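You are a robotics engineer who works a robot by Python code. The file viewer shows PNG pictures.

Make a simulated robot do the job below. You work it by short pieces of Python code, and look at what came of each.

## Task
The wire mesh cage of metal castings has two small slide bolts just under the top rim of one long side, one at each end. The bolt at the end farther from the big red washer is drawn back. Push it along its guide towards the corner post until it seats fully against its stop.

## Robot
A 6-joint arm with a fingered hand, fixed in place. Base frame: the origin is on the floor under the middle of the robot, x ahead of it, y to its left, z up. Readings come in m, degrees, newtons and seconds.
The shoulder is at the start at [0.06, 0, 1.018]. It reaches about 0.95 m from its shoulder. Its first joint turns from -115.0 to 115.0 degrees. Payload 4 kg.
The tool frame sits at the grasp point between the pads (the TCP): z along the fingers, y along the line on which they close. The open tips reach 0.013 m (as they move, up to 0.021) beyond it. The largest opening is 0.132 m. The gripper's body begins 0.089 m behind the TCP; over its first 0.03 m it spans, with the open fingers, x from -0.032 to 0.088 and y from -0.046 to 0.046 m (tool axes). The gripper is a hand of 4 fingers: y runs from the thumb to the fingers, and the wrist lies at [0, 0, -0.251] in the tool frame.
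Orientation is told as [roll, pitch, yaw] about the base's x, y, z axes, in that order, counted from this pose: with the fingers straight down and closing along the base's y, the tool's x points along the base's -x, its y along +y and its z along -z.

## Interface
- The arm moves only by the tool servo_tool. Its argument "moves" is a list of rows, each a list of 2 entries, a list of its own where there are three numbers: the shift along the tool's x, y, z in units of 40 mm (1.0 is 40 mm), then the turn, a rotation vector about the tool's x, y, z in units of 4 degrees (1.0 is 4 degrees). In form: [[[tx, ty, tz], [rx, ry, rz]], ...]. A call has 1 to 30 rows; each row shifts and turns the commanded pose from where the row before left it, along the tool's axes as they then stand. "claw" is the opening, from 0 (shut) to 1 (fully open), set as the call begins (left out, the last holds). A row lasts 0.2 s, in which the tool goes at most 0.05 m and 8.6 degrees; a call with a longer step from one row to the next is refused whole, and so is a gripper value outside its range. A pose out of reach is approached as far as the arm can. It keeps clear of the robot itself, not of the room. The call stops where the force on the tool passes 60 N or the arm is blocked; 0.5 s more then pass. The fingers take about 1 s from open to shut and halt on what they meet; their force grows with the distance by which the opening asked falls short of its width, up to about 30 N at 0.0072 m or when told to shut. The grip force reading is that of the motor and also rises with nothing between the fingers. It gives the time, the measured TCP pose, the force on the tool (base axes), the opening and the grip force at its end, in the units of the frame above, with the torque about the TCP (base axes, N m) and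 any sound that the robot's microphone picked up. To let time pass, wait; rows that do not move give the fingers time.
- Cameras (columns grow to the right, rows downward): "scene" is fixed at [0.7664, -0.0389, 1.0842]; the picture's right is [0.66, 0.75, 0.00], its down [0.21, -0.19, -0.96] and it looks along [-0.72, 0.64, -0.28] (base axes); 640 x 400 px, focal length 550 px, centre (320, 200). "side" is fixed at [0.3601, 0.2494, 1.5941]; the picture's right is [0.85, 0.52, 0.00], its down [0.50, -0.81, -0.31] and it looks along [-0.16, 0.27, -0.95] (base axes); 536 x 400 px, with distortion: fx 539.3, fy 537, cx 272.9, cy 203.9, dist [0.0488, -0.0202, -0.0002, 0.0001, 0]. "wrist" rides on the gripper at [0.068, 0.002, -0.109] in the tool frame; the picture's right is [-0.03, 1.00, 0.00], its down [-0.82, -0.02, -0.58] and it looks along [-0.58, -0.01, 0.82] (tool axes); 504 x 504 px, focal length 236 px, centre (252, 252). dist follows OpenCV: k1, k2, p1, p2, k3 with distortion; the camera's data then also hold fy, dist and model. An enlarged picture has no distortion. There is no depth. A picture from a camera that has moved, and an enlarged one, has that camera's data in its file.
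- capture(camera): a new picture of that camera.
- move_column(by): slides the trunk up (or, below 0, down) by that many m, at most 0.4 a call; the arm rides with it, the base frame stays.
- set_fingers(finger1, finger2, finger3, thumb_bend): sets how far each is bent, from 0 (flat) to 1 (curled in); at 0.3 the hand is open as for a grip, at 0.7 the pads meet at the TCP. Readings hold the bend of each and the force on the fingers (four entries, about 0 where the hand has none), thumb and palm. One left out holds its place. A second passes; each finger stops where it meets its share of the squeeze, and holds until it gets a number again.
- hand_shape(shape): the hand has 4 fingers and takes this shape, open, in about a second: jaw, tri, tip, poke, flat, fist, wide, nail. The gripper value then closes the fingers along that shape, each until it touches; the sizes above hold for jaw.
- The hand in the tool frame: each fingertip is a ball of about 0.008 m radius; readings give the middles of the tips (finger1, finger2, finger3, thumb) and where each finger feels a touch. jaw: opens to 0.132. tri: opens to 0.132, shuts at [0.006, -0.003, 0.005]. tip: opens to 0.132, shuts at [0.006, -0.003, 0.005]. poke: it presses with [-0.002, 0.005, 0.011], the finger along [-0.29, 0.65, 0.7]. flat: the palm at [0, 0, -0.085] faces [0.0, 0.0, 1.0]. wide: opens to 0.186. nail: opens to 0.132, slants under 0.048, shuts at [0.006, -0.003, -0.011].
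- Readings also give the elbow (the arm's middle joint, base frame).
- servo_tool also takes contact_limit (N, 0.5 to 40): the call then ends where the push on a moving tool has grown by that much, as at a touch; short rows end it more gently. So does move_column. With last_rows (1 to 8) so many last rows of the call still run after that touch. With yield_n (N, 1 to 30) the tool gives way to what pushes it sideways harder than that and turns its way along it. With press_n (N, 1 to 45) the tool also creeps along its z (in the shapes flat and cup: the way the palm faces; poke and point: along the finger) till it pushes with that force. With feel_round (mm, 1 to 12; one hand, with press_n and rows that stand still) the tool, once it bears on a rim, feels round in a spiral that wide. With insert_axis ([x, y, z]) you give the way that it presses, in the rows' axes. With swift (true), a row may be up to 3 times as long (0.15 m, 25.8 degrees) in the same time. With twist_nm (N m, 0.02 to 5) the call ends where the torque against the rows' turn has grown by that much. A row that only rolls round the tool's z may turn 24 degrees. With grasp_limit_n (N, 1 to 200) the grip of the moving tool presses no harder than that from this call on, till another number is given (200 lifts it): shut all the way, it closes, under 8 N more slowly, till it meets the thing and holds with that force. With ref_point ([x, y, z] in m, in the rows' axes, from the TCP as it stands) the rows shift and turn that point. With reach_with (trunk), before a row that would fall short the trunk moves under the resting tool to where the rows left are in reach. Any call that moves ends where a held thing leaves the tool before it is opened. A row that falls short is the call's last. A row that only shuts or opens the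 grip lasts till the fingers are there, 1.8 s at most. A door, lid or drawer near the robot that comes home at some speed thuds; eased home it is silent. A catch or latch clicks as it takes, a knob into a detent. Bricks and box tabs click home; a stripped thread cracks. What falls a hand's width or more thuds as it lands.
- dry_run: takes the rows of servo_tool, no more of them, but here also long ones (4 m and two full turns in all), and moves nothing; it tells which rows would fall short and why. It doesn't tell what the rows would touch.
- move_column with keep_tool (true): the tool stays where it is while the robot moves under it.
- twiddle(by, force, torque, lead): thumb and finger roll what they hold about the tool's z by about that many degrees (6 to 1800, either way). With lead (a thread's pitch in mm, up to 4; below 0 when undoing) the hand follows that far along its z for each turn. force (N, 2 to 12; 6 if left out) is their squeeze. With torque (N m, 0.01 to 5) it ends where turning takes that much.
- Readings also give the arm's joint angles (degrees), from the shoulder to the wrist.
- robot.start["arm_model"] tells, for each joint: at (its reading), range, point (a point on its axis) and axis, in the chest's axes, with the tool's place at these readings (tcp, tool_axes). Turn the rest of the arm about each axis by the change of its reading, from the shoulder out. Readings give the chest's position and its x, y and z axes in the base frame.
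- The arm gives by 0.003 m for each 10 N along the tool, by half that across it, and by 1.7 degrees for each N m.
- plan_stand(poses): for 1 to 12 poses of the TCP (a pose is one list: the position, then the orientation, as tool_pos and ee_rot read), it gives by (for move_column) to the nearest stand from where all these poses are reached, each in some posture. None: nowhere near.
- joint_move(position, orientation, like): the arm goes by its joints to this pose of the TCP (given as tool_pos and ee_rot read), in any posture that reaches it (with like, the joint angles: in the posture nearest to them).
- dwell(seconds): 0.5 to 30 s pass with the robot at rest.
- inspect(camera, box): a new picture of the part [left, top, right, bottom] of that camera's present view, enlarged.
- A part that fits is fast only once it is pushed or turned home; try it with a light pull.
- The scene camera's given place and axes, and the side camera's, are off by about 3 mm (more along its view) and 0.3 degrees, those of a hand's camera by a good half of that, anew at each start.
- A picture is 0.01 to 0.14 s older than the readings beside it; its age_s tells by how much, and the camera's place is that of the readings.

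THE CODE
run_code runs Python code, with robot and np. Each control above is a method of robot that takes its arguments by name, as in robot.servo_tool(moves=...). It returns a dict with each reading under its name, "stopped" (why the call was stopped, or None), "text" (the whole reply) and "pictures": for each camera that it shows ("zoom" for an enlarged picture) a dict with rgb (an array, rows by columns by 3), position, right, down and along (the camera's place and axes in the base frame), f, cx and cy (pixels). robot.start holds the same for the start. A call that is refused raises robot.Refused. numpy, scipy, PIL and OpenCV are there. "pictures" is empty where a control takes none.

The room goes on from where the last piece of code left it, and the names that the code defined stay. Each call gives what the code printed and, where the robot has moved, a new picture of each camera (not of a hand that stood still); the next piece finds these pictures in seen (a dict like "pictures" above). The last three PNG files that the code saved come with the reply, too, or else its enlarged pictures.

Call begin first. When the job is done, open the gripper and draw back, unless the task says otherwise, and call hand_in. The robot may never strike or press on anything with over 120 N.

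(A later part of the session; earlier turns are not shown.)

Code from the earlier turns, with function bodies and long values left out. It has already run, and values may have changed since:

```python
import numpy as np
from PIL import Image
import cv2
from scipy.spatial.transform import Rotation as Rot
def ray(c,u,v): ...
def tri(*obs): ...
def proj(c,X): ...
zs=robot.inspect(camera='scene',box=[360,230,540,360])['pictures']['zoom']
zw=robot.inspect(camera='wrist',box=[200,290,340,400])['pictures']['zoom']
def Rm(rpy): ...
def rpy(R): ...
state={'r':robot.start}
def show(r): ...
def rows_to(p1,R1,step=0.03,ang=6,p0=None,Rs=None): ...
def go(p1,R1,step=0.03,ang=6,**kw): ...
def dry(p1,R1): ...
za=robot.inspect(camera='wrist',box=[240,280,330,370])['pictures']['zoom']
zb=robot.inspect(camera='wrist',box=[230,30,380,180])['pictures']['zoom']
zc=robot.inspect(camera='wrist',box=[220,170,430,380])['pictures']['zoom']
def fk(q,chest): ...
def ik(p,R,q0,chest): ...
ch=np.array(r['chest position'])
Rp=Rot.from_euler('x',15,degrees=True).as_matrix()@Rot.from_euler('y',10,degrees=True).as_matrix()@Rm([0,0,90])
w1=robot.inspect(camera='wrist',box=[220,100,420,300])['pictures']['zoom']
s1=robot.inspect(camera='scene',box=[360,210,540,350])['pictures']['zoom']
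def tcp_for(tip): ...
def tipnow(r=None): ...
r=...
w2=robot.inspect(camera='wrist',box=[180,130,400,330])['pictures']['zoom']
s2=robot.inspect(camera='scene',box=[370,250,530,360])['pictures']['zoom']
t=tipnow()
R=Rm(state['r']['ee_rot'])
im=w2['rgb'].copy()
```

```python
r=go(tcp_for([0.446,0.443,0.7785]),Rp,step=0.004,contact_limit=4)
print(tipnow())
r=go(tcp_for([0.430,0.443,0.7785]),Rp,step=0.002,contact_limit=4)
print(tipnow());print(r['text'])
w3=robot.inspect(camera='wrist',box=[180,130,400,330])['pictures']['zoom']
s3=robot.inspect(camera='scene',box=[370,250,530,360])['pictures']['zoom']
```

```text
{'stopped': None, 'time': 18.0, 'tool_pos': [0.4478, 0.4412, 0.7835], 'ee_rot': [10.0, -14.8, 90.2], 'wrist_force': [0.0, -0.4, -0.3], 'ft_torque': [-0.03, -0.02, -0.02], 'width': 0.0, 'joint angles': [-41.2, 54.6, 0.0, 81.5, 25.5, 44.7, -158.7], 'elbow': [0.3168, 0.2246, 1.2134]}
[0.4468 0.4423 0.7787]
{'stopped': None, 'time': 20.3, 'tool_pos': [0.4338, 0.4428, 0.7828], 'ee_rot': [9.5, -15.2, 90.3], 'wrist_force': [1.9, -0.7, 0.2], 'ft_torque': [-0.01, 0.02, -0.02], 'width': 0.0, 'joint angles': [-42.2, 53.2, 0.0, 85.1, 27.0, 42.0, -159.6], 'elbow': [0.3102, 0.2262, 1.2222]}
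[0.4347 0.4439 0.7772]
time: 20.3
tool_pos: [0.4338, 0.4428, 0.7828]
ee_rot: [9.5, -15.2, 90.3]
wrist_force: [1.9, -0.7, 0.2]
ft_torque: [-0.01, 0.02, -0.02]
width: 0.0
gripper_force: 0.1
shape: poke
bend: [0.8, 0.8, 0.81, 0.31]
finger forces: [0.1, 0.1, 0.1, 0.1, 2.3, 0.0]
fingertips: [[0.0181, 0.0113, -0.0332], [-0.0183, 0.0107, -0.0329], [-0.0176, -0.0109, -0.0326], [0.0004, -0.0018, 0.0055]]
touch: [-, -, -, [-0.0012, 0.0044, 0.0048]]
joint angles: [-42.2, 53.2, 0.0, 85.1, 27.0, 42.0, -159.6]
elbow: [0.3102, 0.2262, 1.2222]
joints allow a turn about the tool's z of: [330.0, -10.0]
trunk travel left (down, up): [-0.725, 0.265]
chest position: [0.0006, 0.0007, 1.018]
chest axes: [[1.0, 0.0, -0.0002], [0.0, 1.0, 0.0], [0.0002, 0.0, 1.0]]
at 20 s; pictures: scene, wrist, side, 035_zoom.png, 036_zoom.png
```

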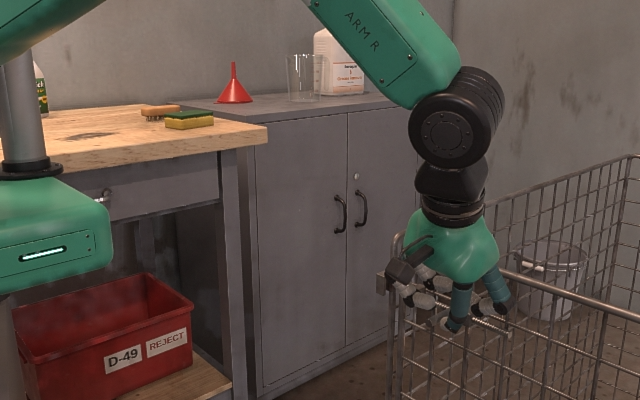

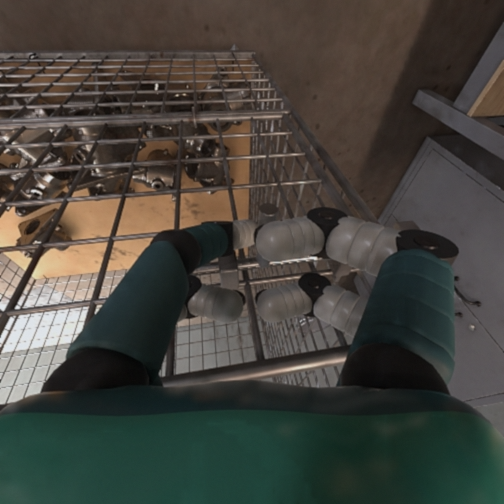

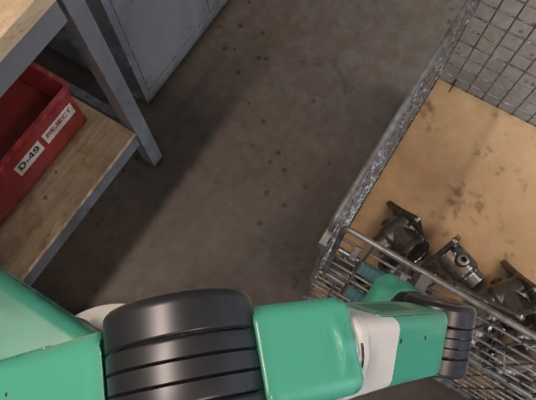

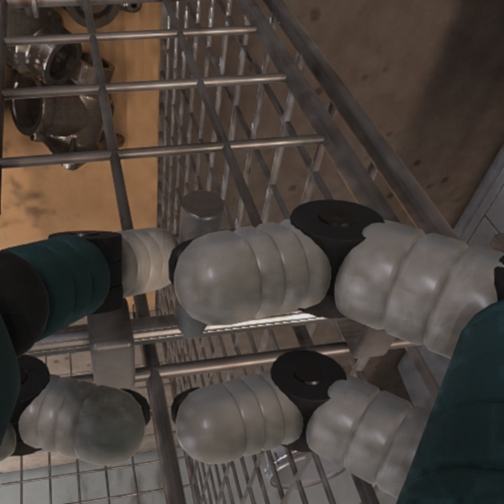

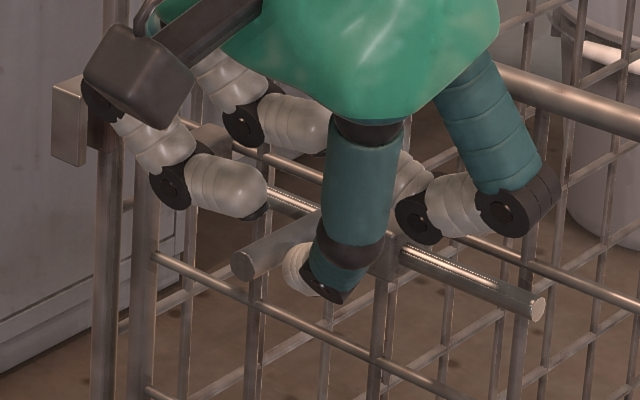

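```python
def brief(r):
    print('stop',r['stopped'],'tcp',r['tool_pos'],'tip',tipnow(r),'F',r['wrist_force'],'ff',r['finger forces'],'thumb',r['fingertips'][3],'touch',r.get('touch'), [l for l in r['text'].split('\n') if 'sound' in l or 'hear' in l])
r=go(tcp_for([0.414,0.443,0.7795]),Rp,step=0.002,contact_limit=8); brief(r)
w3=robot.inspect(camera='wrist',box=[180,130,400,330])['pictures']['zoom']
s3=robot.inspect(camera='scene',box=[370,250,530,360])['pictures']['zoom']
```

```text
{'stopped': None, 'time': 22.9, 'tool_pos': [0.415, 0.4422, 0.7831], 'ee_rot': [10.3, -15.1, 89.5], 'wrist_force': [2.1, 0.0, 0.0], 'ft_torque': [0.01, -0.03, 0.01], 'width': 0.0, 'joint angles': [-43.5, 51.6, 0.0, 88.8, 28.5, 40.2, -159.6], 'elbow': [0.2991, 0.2229, 1.2309]}
stop None tcp [0.415, 0.4422, 0.7831] tip [0.414  0.4435 0.7784] F [2.1, 0.0, 0.0] ff [0.1, 0.0, 0.0, 0.0, 2.7, 0.0] thumb [0.0, 0.0001, 0.005] touch [None, None, None, [-0.0002, 0.0059, 0.0064]] []
at 23 s; pictures: scene, wrist, side, 039_zoom.png, 040_zoom.png
```

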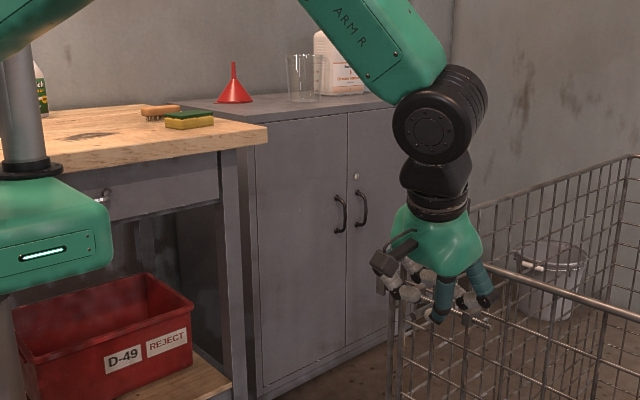

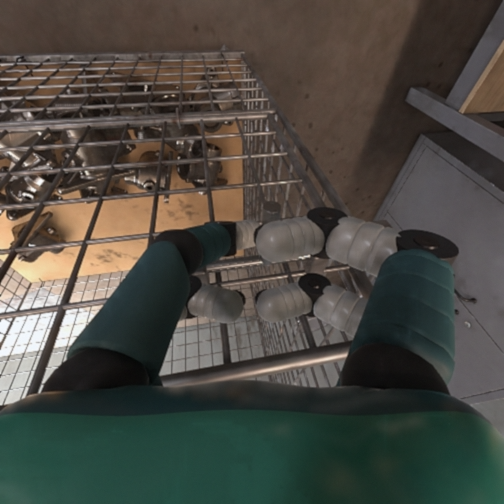

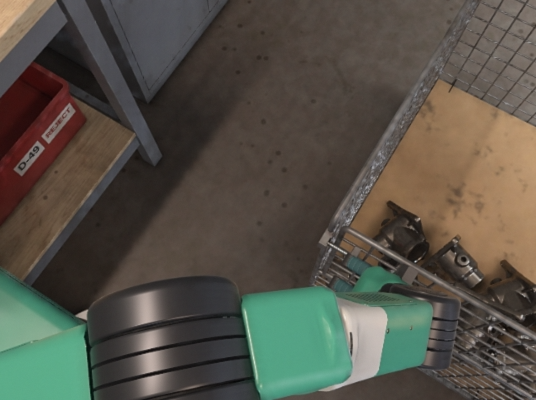

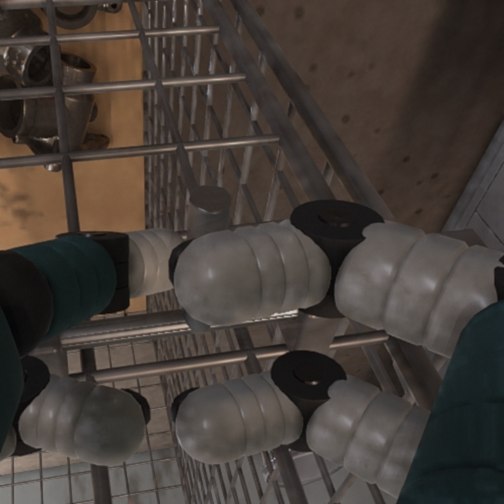

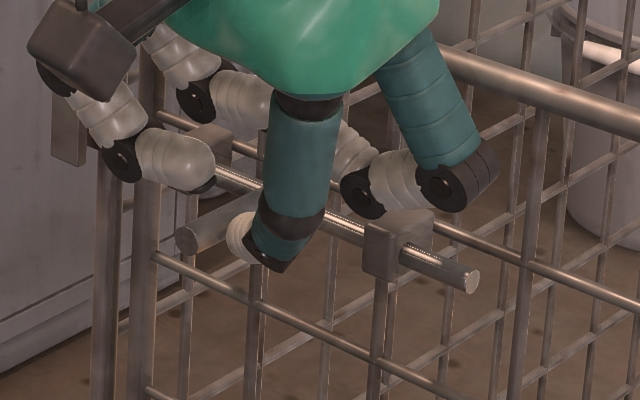

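```python
r=go(tcp_for([0.385,0.443,0.779]),Rp,step=0.0015,contact_limit=7); brief(r); print(r['text'])
w4=robot.inspect(camera='wrist',box=[180,130,400,330])['pictures']['zoom']
s4=robot.inspect(camera='scene',box=[370,250,530,360])['pictures']['zoom']
d4=robot.inspect(camera='side',box=[300,200,460,330])['pictures']['zoom']
```

```text
{'stopped': "stopped in row 14: the force on the tool changed by as much as was asked; the commanded pose now lies on the row's line, as far along as the tool got", 'time': 26.2, 'tool_pos': [0.4021, 0.4414, 0.7849], 'ee_rot': [9.9, -15.3, 89.9], 'wrist_force': [7.7, 0.0, -2.0], 'ft_torque': [0.01, -0.05, -0.05], 'width': 0.0, 'joint angles': [-44.4, 50.3, 0.0, 91.8, 29.7, 38.0, -160.6], 'elbow': [0.2929, 0.2264, 1.2393]}
stop stopped in row 14: the force on the tool changed by as much as was asked; the commanded pose now lies on the row's line, as far along as the tool got tcp [0.4021, 0.4414, 0.7849] tip [0.4029 0.4437 0.7793] F [7.7, 0.0, -2.0] ff [0.0, 0.0, 0.0, 0.0, 7.4, 0.0] thumb [-0.0007, -0.0018, 0.0058] touch [None, None, None, [-0.0003, 0.0037, 0.0066]] []
time: 26.2
tool_pos: [0.4021, 0.4414, 0.7849]
ee_rot: [9.9, -15.3, 89.9]
wrist_force: [7.7, 0.0, -2.0]
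ft_torque: [0.01, -0.05, -0.05]
width: 0.0
gripper_force: 0.0
shape: poke
bend: [0.8, 0.8, 0.81, 0.31]
finger forces: [0.0, 0.0, 0.0, 0.0, 7.4, 0.0]
fingertips: [[0.0181, 0.0113, -0.0332], [-0.0183, 0.0107, -0.0329], [-0.0176, -0.0109, -0.0326], [-0.0007, -0.0018, 0.0058]]
touch: [-, -, -, [-0.0003, 0.0037, 0.0066]]
joint angles: [-44.4, 50.3, 0.0, 91.8, 29.7, 38.0, -160.6]
elbow: [0.2929, 0.2264, 1.2393]
joints allow a turn about the tool's z of: [330.0, -10.0]
trunk travel left (down, up): [-0.725, 0.265]
chest position: [0.0014, 0.0006, 1.0194]
chest axes: [[1.0, 0.0, -0.0006], [0.0, 1.0, -0.0001], [0.0006, 0.0001, 1.0]]
stopped in row 14: the force on the tool changed by as much as was asked; the commanded pose now lies on the row's line, as far along as the tool got
at 26 s; pictures: scene, wrist, side, 043_zoom.png, 044_zoom.png, 045_zoom.png
```

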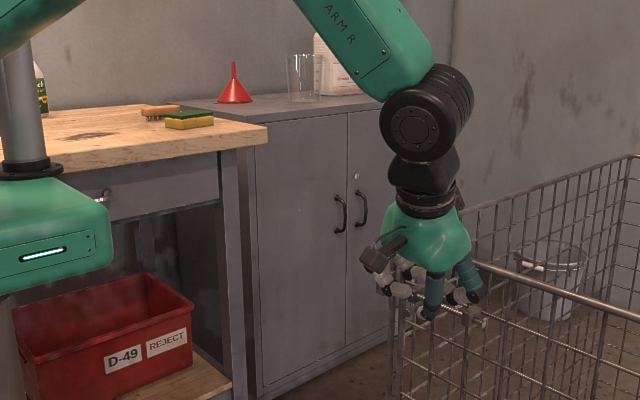

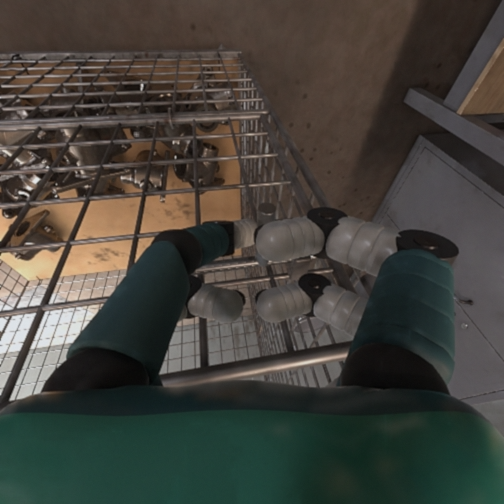

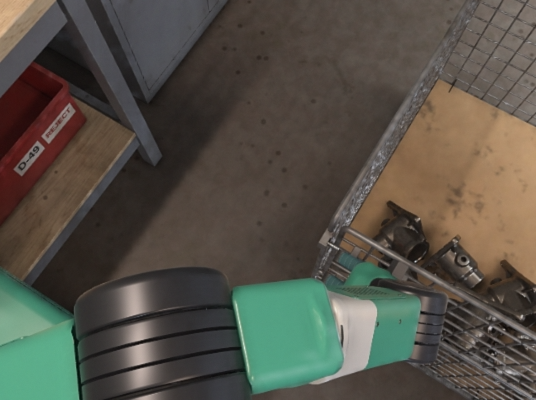

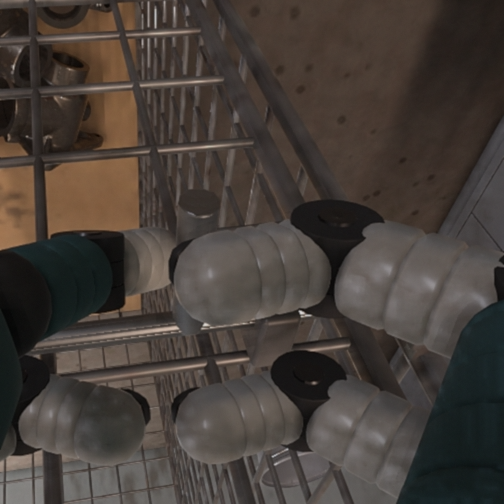

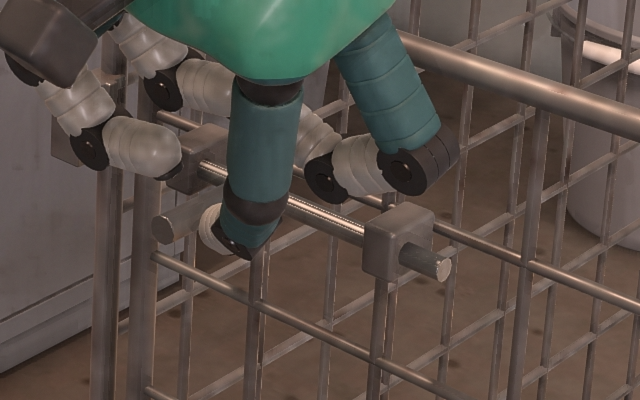

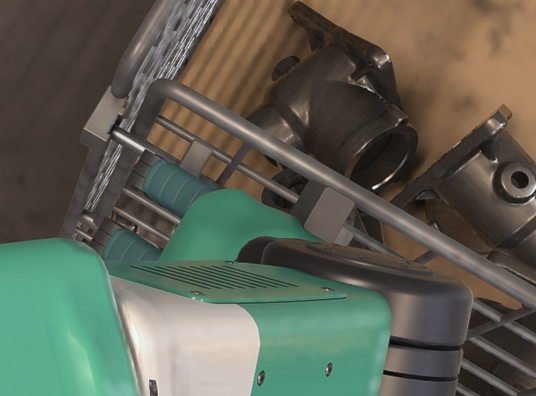

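```python
def push(dx,n,lim):
    R=Rm(state['r']['ee_rot'])
    rows=[[list(map(float,R.T@np.array([-dx/n,0,0])/0.04)),[0,0,0]] for _ in range(n)]
    r=robot.servo_tool(moves=rows,contact_limit=lim);state['r']=r;brief(r);return r
for i in range(3):
    r=push(0.002,2,8)
    if r['wrist_force'][0]>16: break
print(r['text'])
s5=robot.inspect(camera='scene',box=[370,250,530,360])['pictures']['zoom']
w5=robot.inspect(camera='wrist',box=[180,130,400,330])['pictures']['zoom']
```

```text
stop None tcp [0.4016, 0.4418, 0.7848] tip [0.4024 0.4441 0.7792] F [10.0, -0.3, -2.0] ff [0.0, 0.0, 0.0, 0.0, 10.7, 0.1] thumb [-0.0007, -0.0018, 0.0058] touch [None, None, None, [-0.0007, 0.0032, 0.0057]] []
stop None tcp [0.4014, 0.4411, 0.7856] tip [0.4022 0.4434 0.78  ] F [14.7, -0.8, -2.7] ff [0.1, 0.1, 0.1, 0.0, 14.2, 0.0] thumb [-0.0007, -0.0018, 0.0058] touch [None, None, None, [0.0003, 0.0039, 0.0066]] []
stop None tcp [0.4009, 0.4411, 0.7856] tip [0.4017 0.4434 0.78  ] F [17.2, -0.6, -0.6] ff [0.0, 0.1, 0.0, 0.0, 17.3, 0.0] thumb [-0.0007, -0.0018, 0.0058] touch [None, None, None, [0.0004, 0.0029, 0.0059]] []
time: 28.8
tool_pos: [0.4009, 0.4411, 0.7856]
ee_rot: [9.6, -15.5, 89.8]
wrist_force: [17.2, -0.6, -0.6]
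ft_torque: [-0.01, -0.11, 0.02]
width: 0.0
gripper_force: 0.1
shape: poke
bend: [0.8, 0.8, 0.81, 0.31]
finger forces: [0.0, 0.1, 0.0, 0.0, 17.3, 0.0]
fingertips: [[0.0181, 0.0113, -0.0332], [-0.0183, 0.0107, -0.0329], [-0.0176, -0.0109, -0.0326], [-0.0007, -0.0018, 0.0058]]
touch: [-, -, -, [0.0004, 0.0029, 0.0059]]
joint angles: [-44.6, 50.0, 0.0, 92.7, 30.1, 37.0, -160.8]
elbow: [0.2917, 0.2269, 1.2421]
joints allow a turn about the tool's z of: [330.0, -10.0]
trunk travel left (down, up): [-0.725, 0.265]
chest position: [0.0017, 0.0005, 1.0186]
chest axes: [[1.0, 0.0, -0.0015], [0.0, 1.0, 0.0], [0.0015, 0.0, 1.0]]
at 29 s; pictures: scene, wrist, side, 050_zoom.png, 051_zoom.png
```

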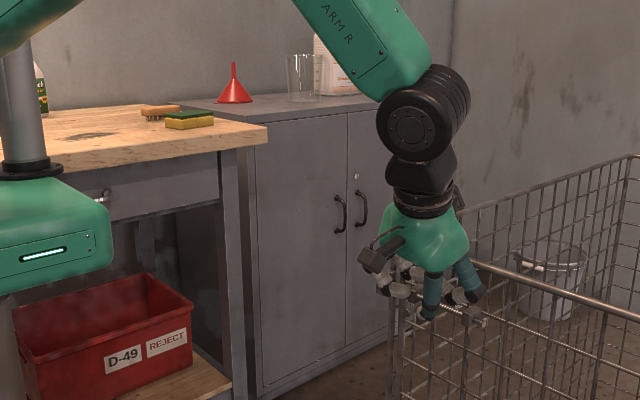

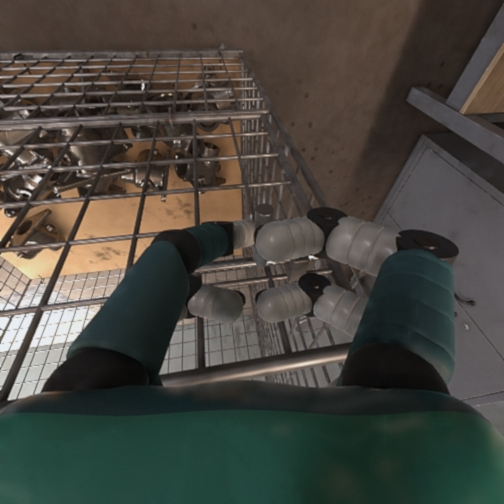

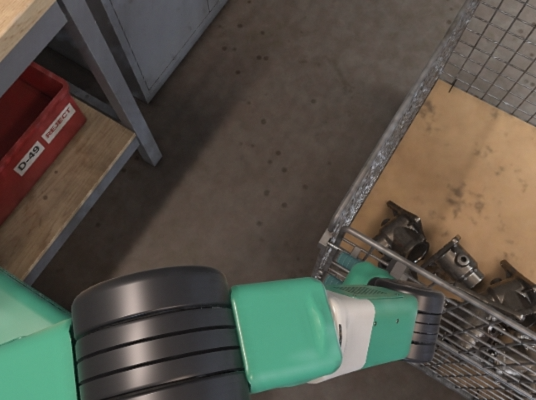

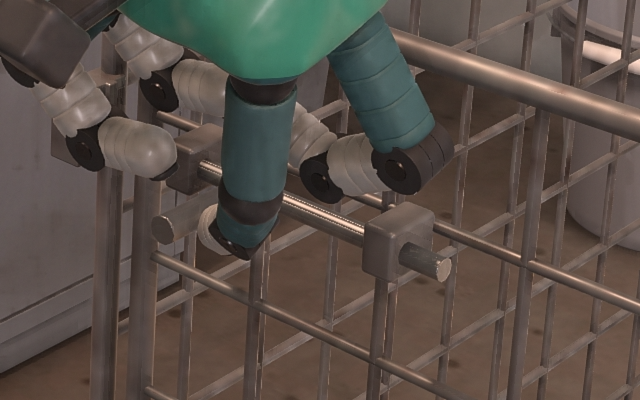

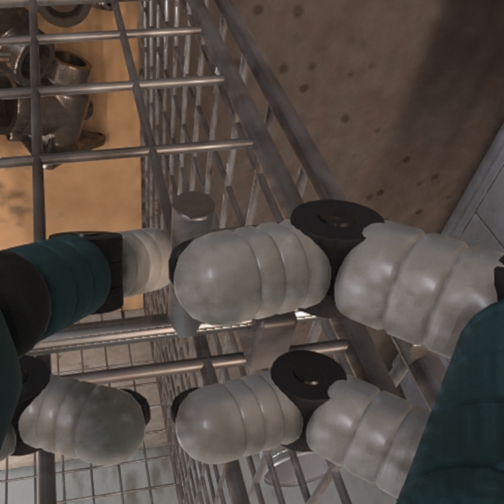

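```python
r=go(tcp_for([0.42,0.440,0.779]),Rp,step=0.005); brief(r)
r=go(tcp_for([0.43,0.39,0.80]),Rp,step=0.012,contact_limit=5)
Rv=Rm([0,0,0])
r=go([0.45,0.36,0.92],Rp,step=0.03)
Rv=Rot.from_euler('x',10,degrees=True).as_matrix()@Rm([0,0,70])
r=go([0.36,0.47,0.93],Rv,step=0.02)
s6=robot.inspect(camera='scene',box=[365,250,515,345])['pictures']['zoom']
```

```text
{'stopped': None, 'time': 30.2, 'tool_pos': [0.4138, 0.4404, 0.7832], 'ee_rot': [10.3, -14.4, 90.0], 'wrist_force': [4.4, -0.3, 1.6], 'ft_torque': [0.0, -0.01, 0.0], 'width': 0.0, 'joint angles': [-43.5, 51.8, 0.0, 88.7, 27.6, 40.5, -159.2], 'elbow': [0.2976, 0.2286, 1.229]}
stop None tcp [0.4138, 0.4404, 0.7832] tip [0.4009 0.4385 0.7866] F [4.4, -0.3, 1.6] ff [0.0, 0.0, 0.0, 0.0, 5.1, 0.0] thumb [0.001, 0.0134, -0.0014] touch [None, None, None, [0.0004, 0.0168, 0.0027]] []
{'stopped': None, 'time': 33.0, 'tool_pos': [0.4306, 0.387, 0.8024], 'ee_rot': [10.0, -14.8, 90.1], 'wrist_force': [0.2, 0.6, 0.5], 'ft_torque': [0.0, 0.0, 0.03], 'width': 0.0, 'joint angles': [-38.0, 47.1, 0.0, 94.8, 28.1, 40.5, -165.3], 'elbow': [0.3052, 0.1902, 1.2585]}
{'stopped': None, 'time': 34.5, 'tool_pos': [0.4511, 0.3604, 0.9212], 'ee_rot': [10.1, -15.3, 90.1], 'wrist_force': [0.1, -0.7, 0.3], 'ft_torque': [0.01, 0.04, 0.0], 'width': 0.0, 'joint angles': [-34.1, 36.7, 0.0, 89.9, 22.3, 55.7, -160.4], 'elbow': [0.2785, 0.1458, 1.3082]}
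{'stopped': None, 'time': 36.6, 'tool_pos': [0.3595, 0.4686, 0.9308], 'ee_rot': [3.6, -9.6, 69.7], 'wrist_force': [-0.1, 0.7, 0.0], 'ft_torque': [-0.01, 0.0, 0.01], 'width': 0.0, 'joint angles': [-54.8, 34.6, 0.0, 90.1, 7.9, 47.2, -110.2], 'elbow': [0.2037, 0.2074, 1.3157]}
at 37 s; pictures: scene, wrist, side, 057_zoom.png
```

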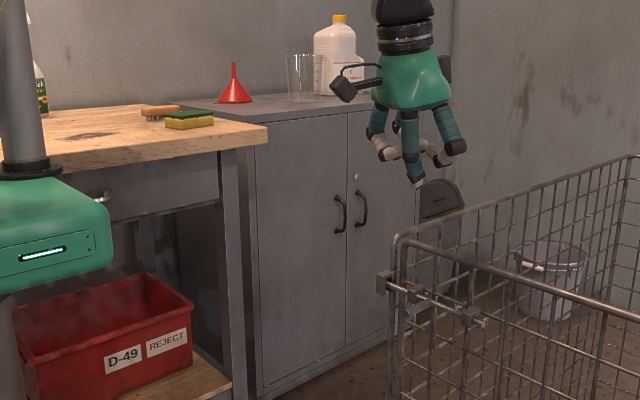

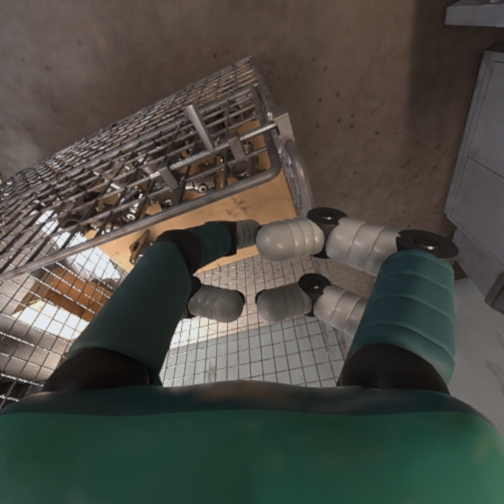

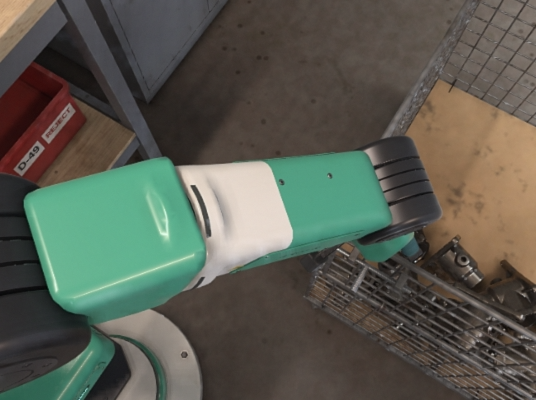

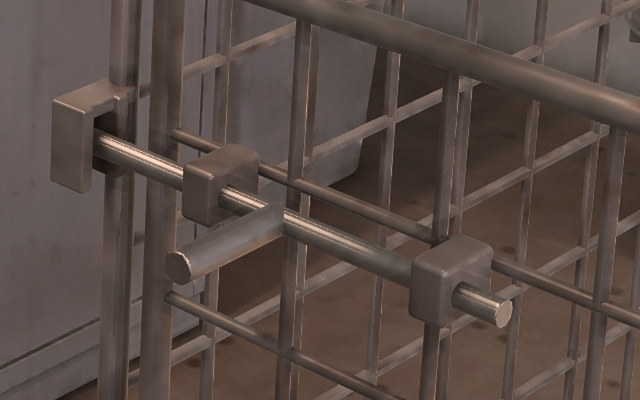

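```python
w6=robot.inspect(camera='wrist',box=[140,70,310,240])['pictures']['zoom']
w6b=robot.inspect(camera='wrist',box=[225,90,310,175])['pictures']['zoom']
for p,rp in (([0.85,0.33,0.95],[0,-35,20]),([0.9,0.3,0.95],[0,-45,20]),([0.8,0.3,0.95],[0,-35,20])):
    print(p,ik(np.array(p),Rm(rp),state['r']['joint angles'],ch))
print(tri((za,181,289),(zc,124,394)))
def onplane(c,u,v,ax,val):
    p,d=ray(c,u,v);return (p+d*(val-p[ax])/d[ax]).round(4)
for n,(u,v) in dict(tail=(181,289),handle=(178,325),htip=(116,325),keeper=(178,376)).items(): print(n,onplane(za,u,v,2,0.779))
```

```text
[0.85, 0.33, 0.95] (array([-23.2,  74.2,  -0. ,  12.5,  -2.2,  53.9, -86.3]), np.float64(0.005213))
[0.9, 0.3, 0.95] (array([-19.5,  76.7,   0. ,  12.5,   0.5,  41.9, -90.7]), np.float64(0.004987))
[0.8, 0.3, 0.95] (array([-22.5,  58.9,  -0. ,  44.2,  -2.1,  42. , -86.4]), np.float64(0.0))
(array([0.2649, 0.4024, 1.1293]), [0.0, 0.0])
tail [1.1575 0.464  0.779 ]
handle [1.2252 0.4649 0.779 ]
htip [1.2234 0.4199 0.779 ]
keeper [1.3354 0.4696 0.779 ]
at 37 s; pictures: 059_zoom.png, 060_zoom.png
```

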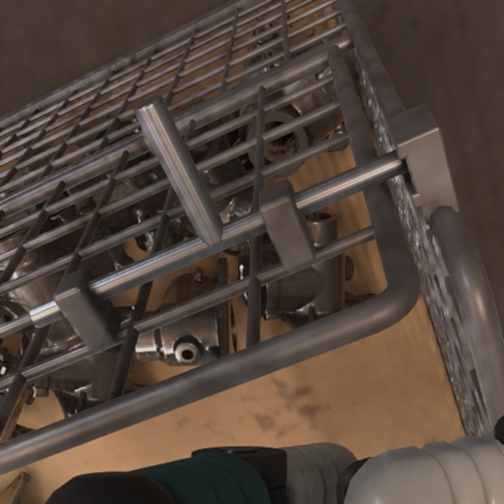

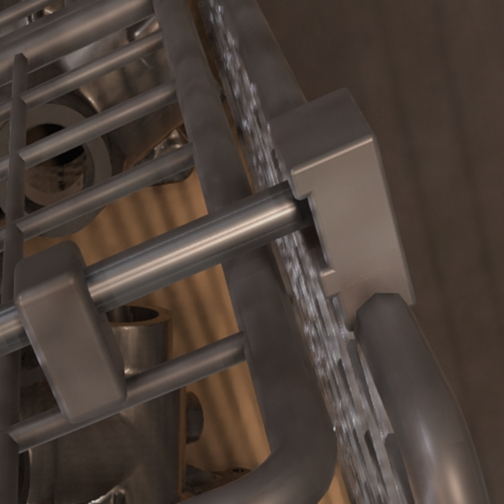

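```python
r=go([0.48,0.36,0.98],Rm([0,-5,40]),step=0.03)
r=go([0.80,0.33,0.98],Rm([0,-15,25]),step=0.03)
c=robot.capture(camera='wrist')['pictures']['wrist']
u,v=proj(c,[1.24,0.47,0.779]);print(u,v)
w7=robot.inspect(camera='wrist',box=[int(u-45),int(v-45),int(u+45),int(v+45)])['pictures']['zoom']
```

```text
{'stopped': None, 'time': 38.4, 'tool_pos': [0.4815, 0.3598, 0.9799], 'ee_rot': [0.0, -5.0, 40.1], 'wrist_force': [0.3, 0.6, 0.5], 'ft_torque': [-0.02, 0.02, -0.03], 'width': 0.0, 'joint angles': [-40.5, 33.2, 0.0, 82.0, 0.0, 59.7, -89.6], 'elbow': [0.2464, 0.1605, 1.3237]}
{'stopped': None, 'time': 40.5, 'tool_pos': [0.684, 0.3415, 0.9798], 'ee_rot': [-0.8, -11.2, 30.5], 'wrist_force': [0.5, 0.4, -0.6], 'ft_torque': [0.01, 0.02, 0.01], 'width': 0.0, 'joint angles': [-28.9, 66.5, 0.0, 13.9, -0.4, 88.3, -91.5], 'elbow': [0.3861, 0.1812, 1.14]}
196.3154239773794 331.8087417901245
at 41 s; pictures: scene, wrist, side, 064_zoom.png
```

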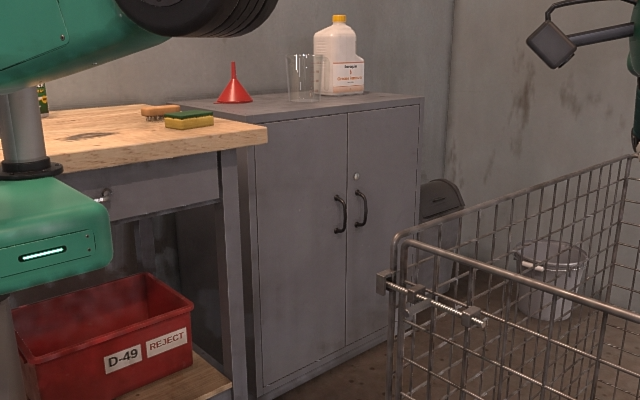

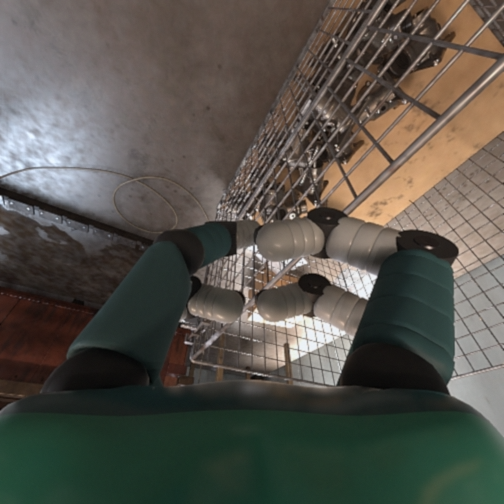

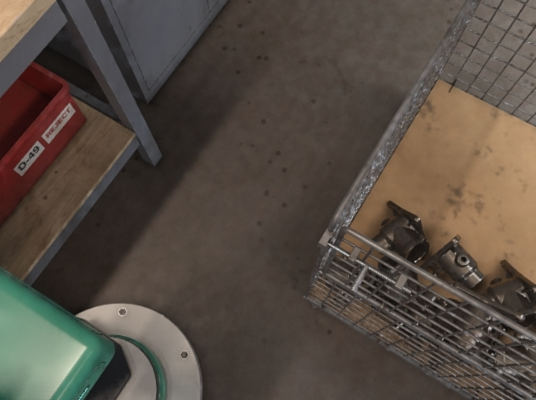

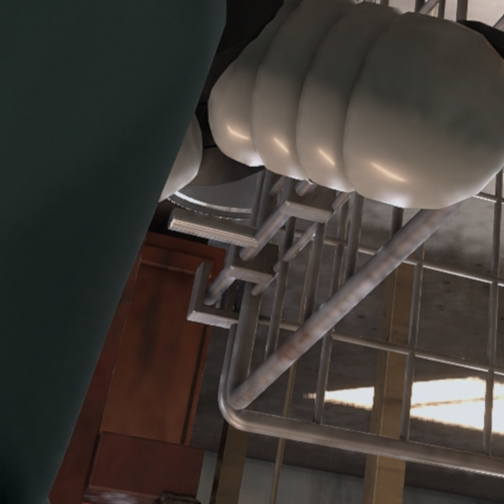

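```python
r=go([0.66,0.31,1.0],Rm([0,-25,20]),step=0.03)
r=robot.hand_shape(shape='jaw');state['r']=r
r=robot.move_column(by=0.2);state['r']=r;show(r)
ch=np.array(r['chest position'])
print(ik(np.array([0.80,0.28,1.13]),Rm([0,-28,20]),r['joint angles'],ch))
r=go([0.79,0.28,1.13],Rm([0,-28,20]),step=0.025)
c=robot.capture(camera='wrist')['pictures']['wrist']
u,v=proj(c,[1.24,0.47,0.779]);print(u,v)
w8=robot.inspect(camera='wrist',box=[int(u-42),int(v-42),int(u+42),int(v+42)])['pictures']['zoom']
```

```text
{'stopped': None, 'time': 41.9, 'tool_pos': [0.6572, 0.3117, 1.0008], 'ee_rot': [0.2, -25.3, 20.1], 'wrist_force': [-0.4, -0.3, -0.3], 'ft_torque': [0.0, -0.03, 0.03], 'width': 0.0, 'joint angles': [-28.8, 38.8, 0.0, 71.4, -5.0, 44.8, -78.6], 'elbow': [0.3005, 0.132, 1.2977]}
{'stopped': None, 'time': 45.9, 'tool_pos': [0.6564, 0.3111, 1.1996], 'ee_rot': [0.2, -25.2, 20.1], 'wrist_force': [0.2, 0.9, 0.5], 'ft_torque': [-0.05, 0.02, 0.01], 'width': 0.1313, 'joint angles': [-28.9, 39.0, 0.0, 71.3, -5.0, 45.0, -78.6], 'elbow': [0.2989, 0.1322, 1.4969]}
(array([-20.9,  65.7,   0. ,  29.9,  -0.5,  56.4, -89. ]), np.float64(0.0))
{'stopped': None, 'time': 47.7, 'tool_pos': [0.7899, 0.2811, 1.1331], 'ee_rot': [-0.2, -27.6, 20.0], 'wrist_force': [0.8, -0.4, -0.4], 'ft_torque': [0.04, -0.02, 0.02], 'width': 0.1313, 'joint angles': [-21.2, 62.3, 0.0, 36.7, -0.8, 53.3, -88.4], 'elbow': [0.3967, 0.1305, 1.3653]}
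262.35302824093844 219.41738518922278
at 48 s; pictures: scene, wrist, side, 071_zoom.png
```

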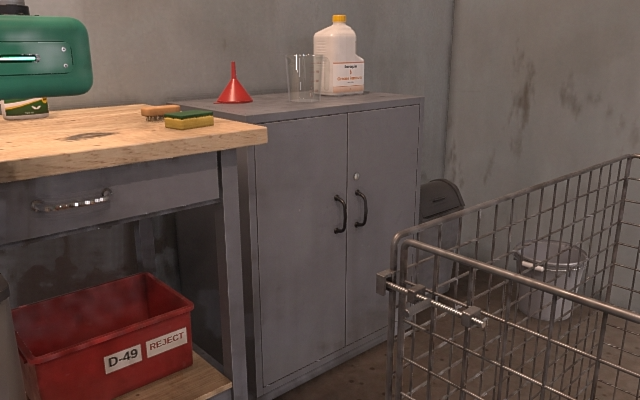

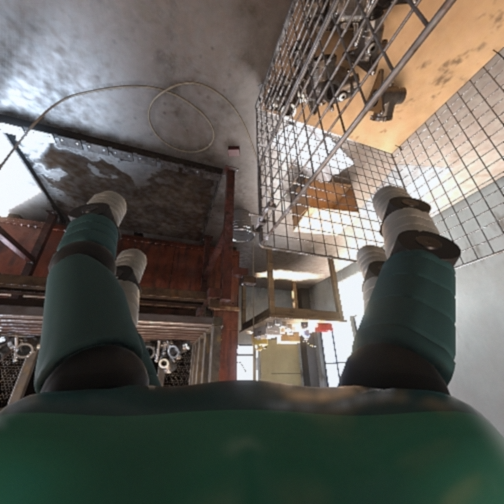

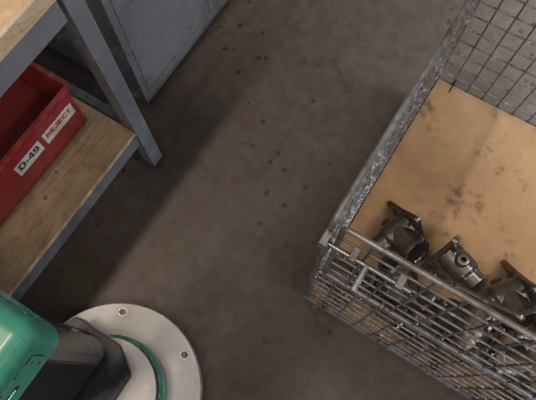

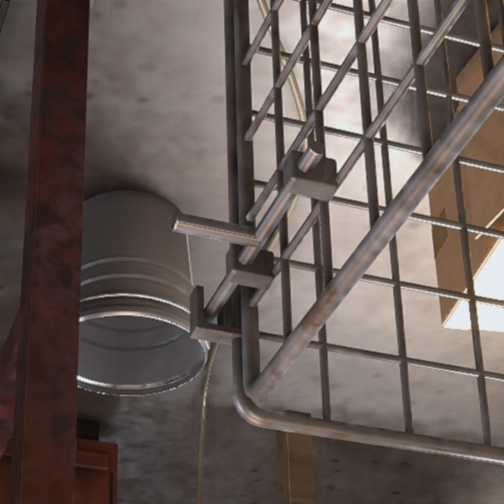

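```python
Image.fromarray(w8['rgb'][120:360,150:390]).resize((960,960),Image.BICUBIC).save('a.png')
for n,(u,v) in dict(tail=(317,149),g2in=(305,166),root=(252,238),htip=(176,224),nose=(210,314)).items(): print('far',n,onplane(w8,u,v,2,0.779))
for n,(u,v) in dict(tail=(31,317),g2in=(60,306),g2out=(90,291),root=(213,238),htip=(147,107),g1in=(265,222),g1out=(297,204),nose=(405,163)).items(): print('near',n,onplane(w6,u,v,2,0.779))
```

```text
far tail [1.1527 0.4674 0.779 ]
far g2in [1.1658 0.4669 0.779 ]
far root [1.2268 0.4638 0.779 ]
far htip [1.2274 0.4238 0.779 ]
far nose [1.3    0.4671 0.779 ]
near tail [0.4678 0.4668 0.779 ]
near g2in [0.4556 0.4673 0.779 ]
near g2out [0.4424 0.4667 0.779 ]
near root [0.3931 0.4668 0.779 ]
near htip [0.393  0.4243 0.779 ]
near g1in [0.3743 0.4688 0.779 ]
near g1out [0.3619 0.4676 0.779 ]
near nose [0.3242 0.4692 0.779 ]
at 48 s; pictures: a.png
```

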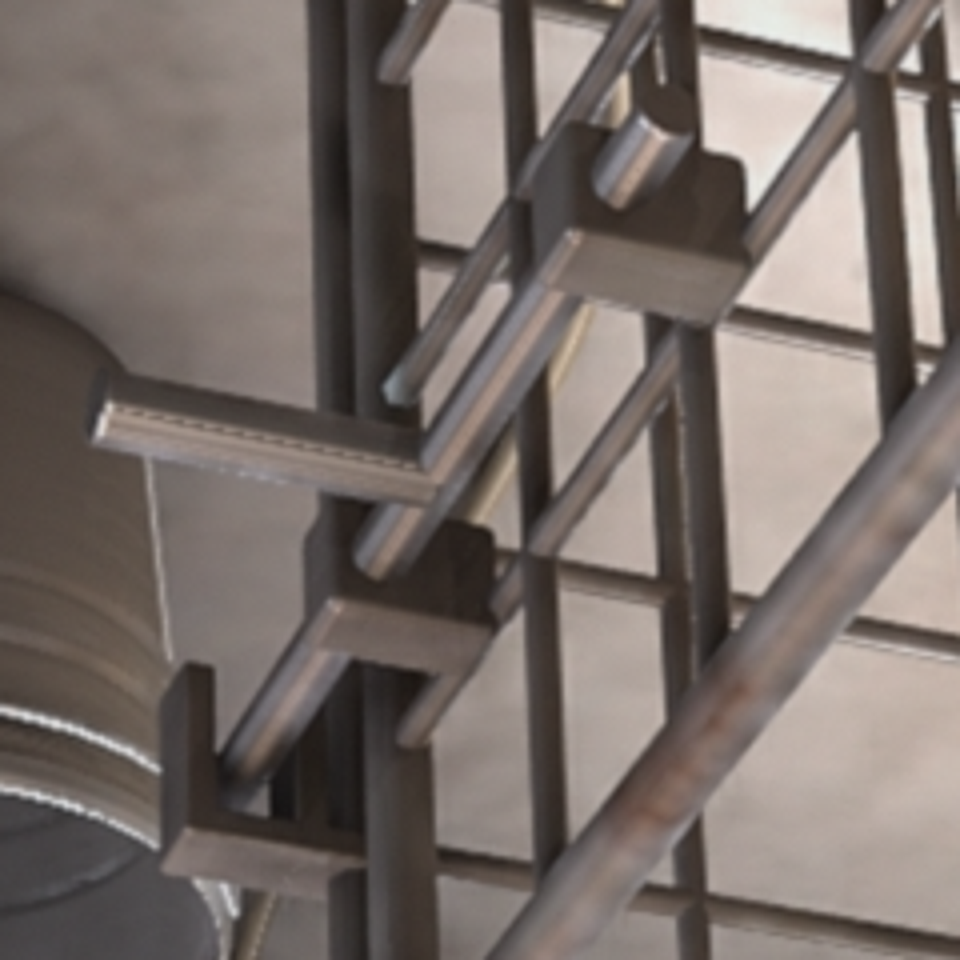

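```python
r=go([0.45,0.30,1.20],Rm([0,-5,10]),step=0.03)
r=robot.move_column(by=-0.2);state['r']=r;show(r)
s9=robot.inspect(camera='scene',box=[370,250,530,360])['pictures']['zoom']
a=cv2.cvtColor(s5['rgb'],cv2.COLOR_RGB2GRAY)[245:290,420:460];b=cv2.cvtColor(s9['rgb'],cv2.COLOR_RGB2GRAY)[225:310,400:480]
m=cv2.matchTemplate(b,a,cv2.TM_CCOEFF_NORMED);print('tail shift px since pressed at 17 N',np.array(cv2.minMaxLoc(m)[3])-20)
```

```text
{'stopped': None, 'time': 50.6, 'tool_pos': [0.4501, 0.2999, 1.1972], 'ee_rot': [0.1, -5.3, 10.2], 'wrist_force': [-0.1, -0.4, -0.2], 'ft_torque': [-0.05, 0.02, -0.02], 'width': 0.1313, 'joint angles': [-38.7, 23.6, 0.0, 95.1, -2.8, 56.5, -60.1], 'elbow': [0.2086, 0.1171, 1.5586]}
{'stopped': None, 'time': 53.6, 'tool_pos': [0.451, 0.3001, 0.9968], 'ee_rot': [0.1, -5.3, 10.2], 'wrist_force': [0.1, 0.4, 0.5], 'ft_torque': [0.0, -0.04, 0.02], 'width': 0.1313, 'joint angles': [-38.6, 23.8, 0.0, 95.3, -2.8, 56.2, -60.1], 'elbow': [0.2057, 0.1198, 1.3603]}
tail shift px since pressed at 17 N [-2  1]
at 54 s; pictures: scene, wrist, side, 075_zoom.png
```

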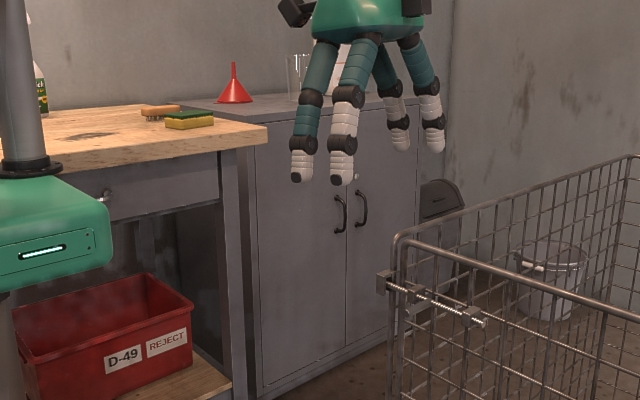

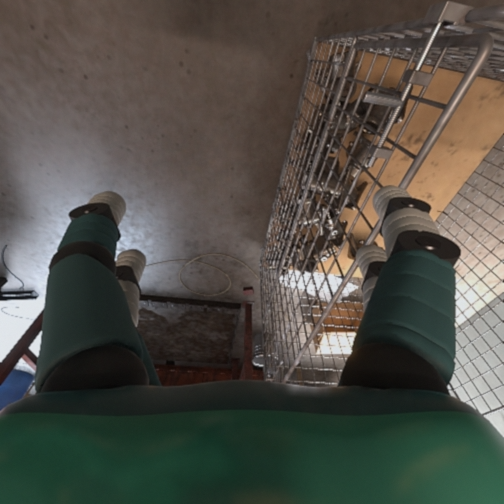

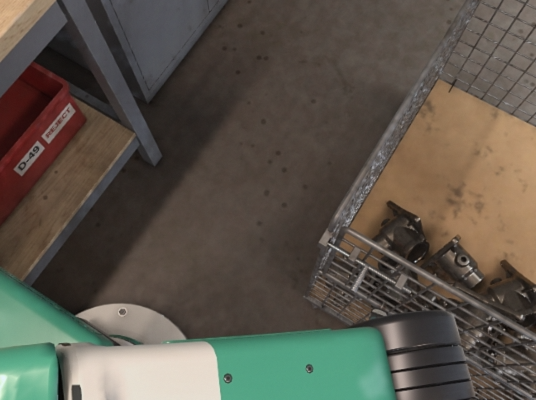

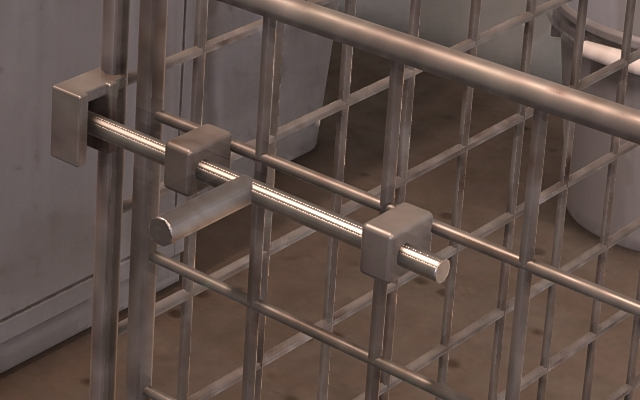

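```python
sf=robot.inspect(camera='scene',box=[360,230,540,360])['pictures']['zoom']
g0=cv2.cvtColor(zs['rgb'],cv2.COLOR_RGB2GRAY);g1=cv2.cvtColor(sf['rgb'],cv2.COLOR_RGB2GRAY)
for n,(x0,y0,x1,y1) in dict(keeper=(88,115,150,150),gatecorner=(160,20,230,80),guide2=(352,228,400,262),rim=(470,120,540,180)).items():
    m=cv2.matchTemplate(g1[y0-10:y1+10,x0-10:x1+10],g0[y0:y1,x0:x1],cv2.TM_CCOEFF_NORMED);print(n,np.array(cv2.minMaxLoc(m)[3])-10)
Image.fromarray(np.vstack([zs['rgb'],sf['rgb']])).save('a.png')
```

```text
keeper [0 0]
gatecorner [0 1]
guide2 [-1  1]
rim [-1  1]
at 54 s; pictures: a.png
```

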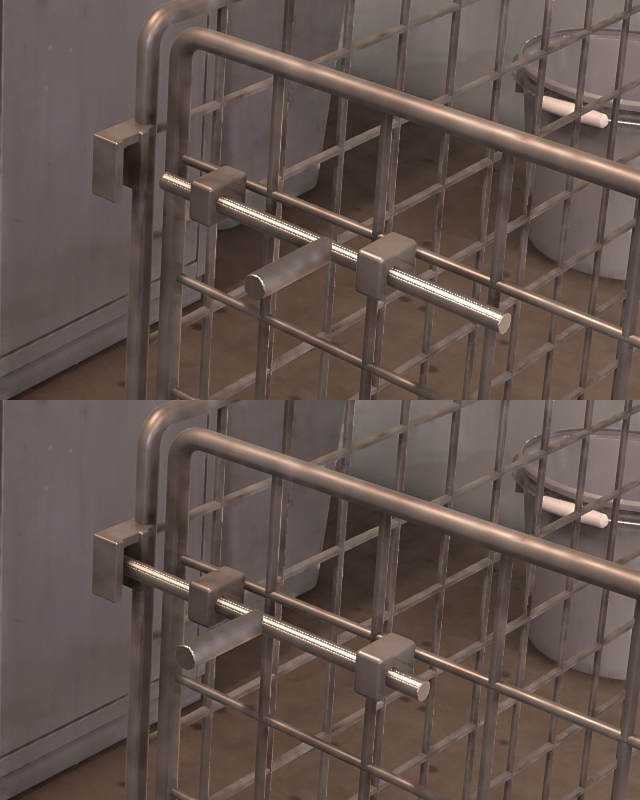

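Request:
hand_in()

```text
Handed in.
```

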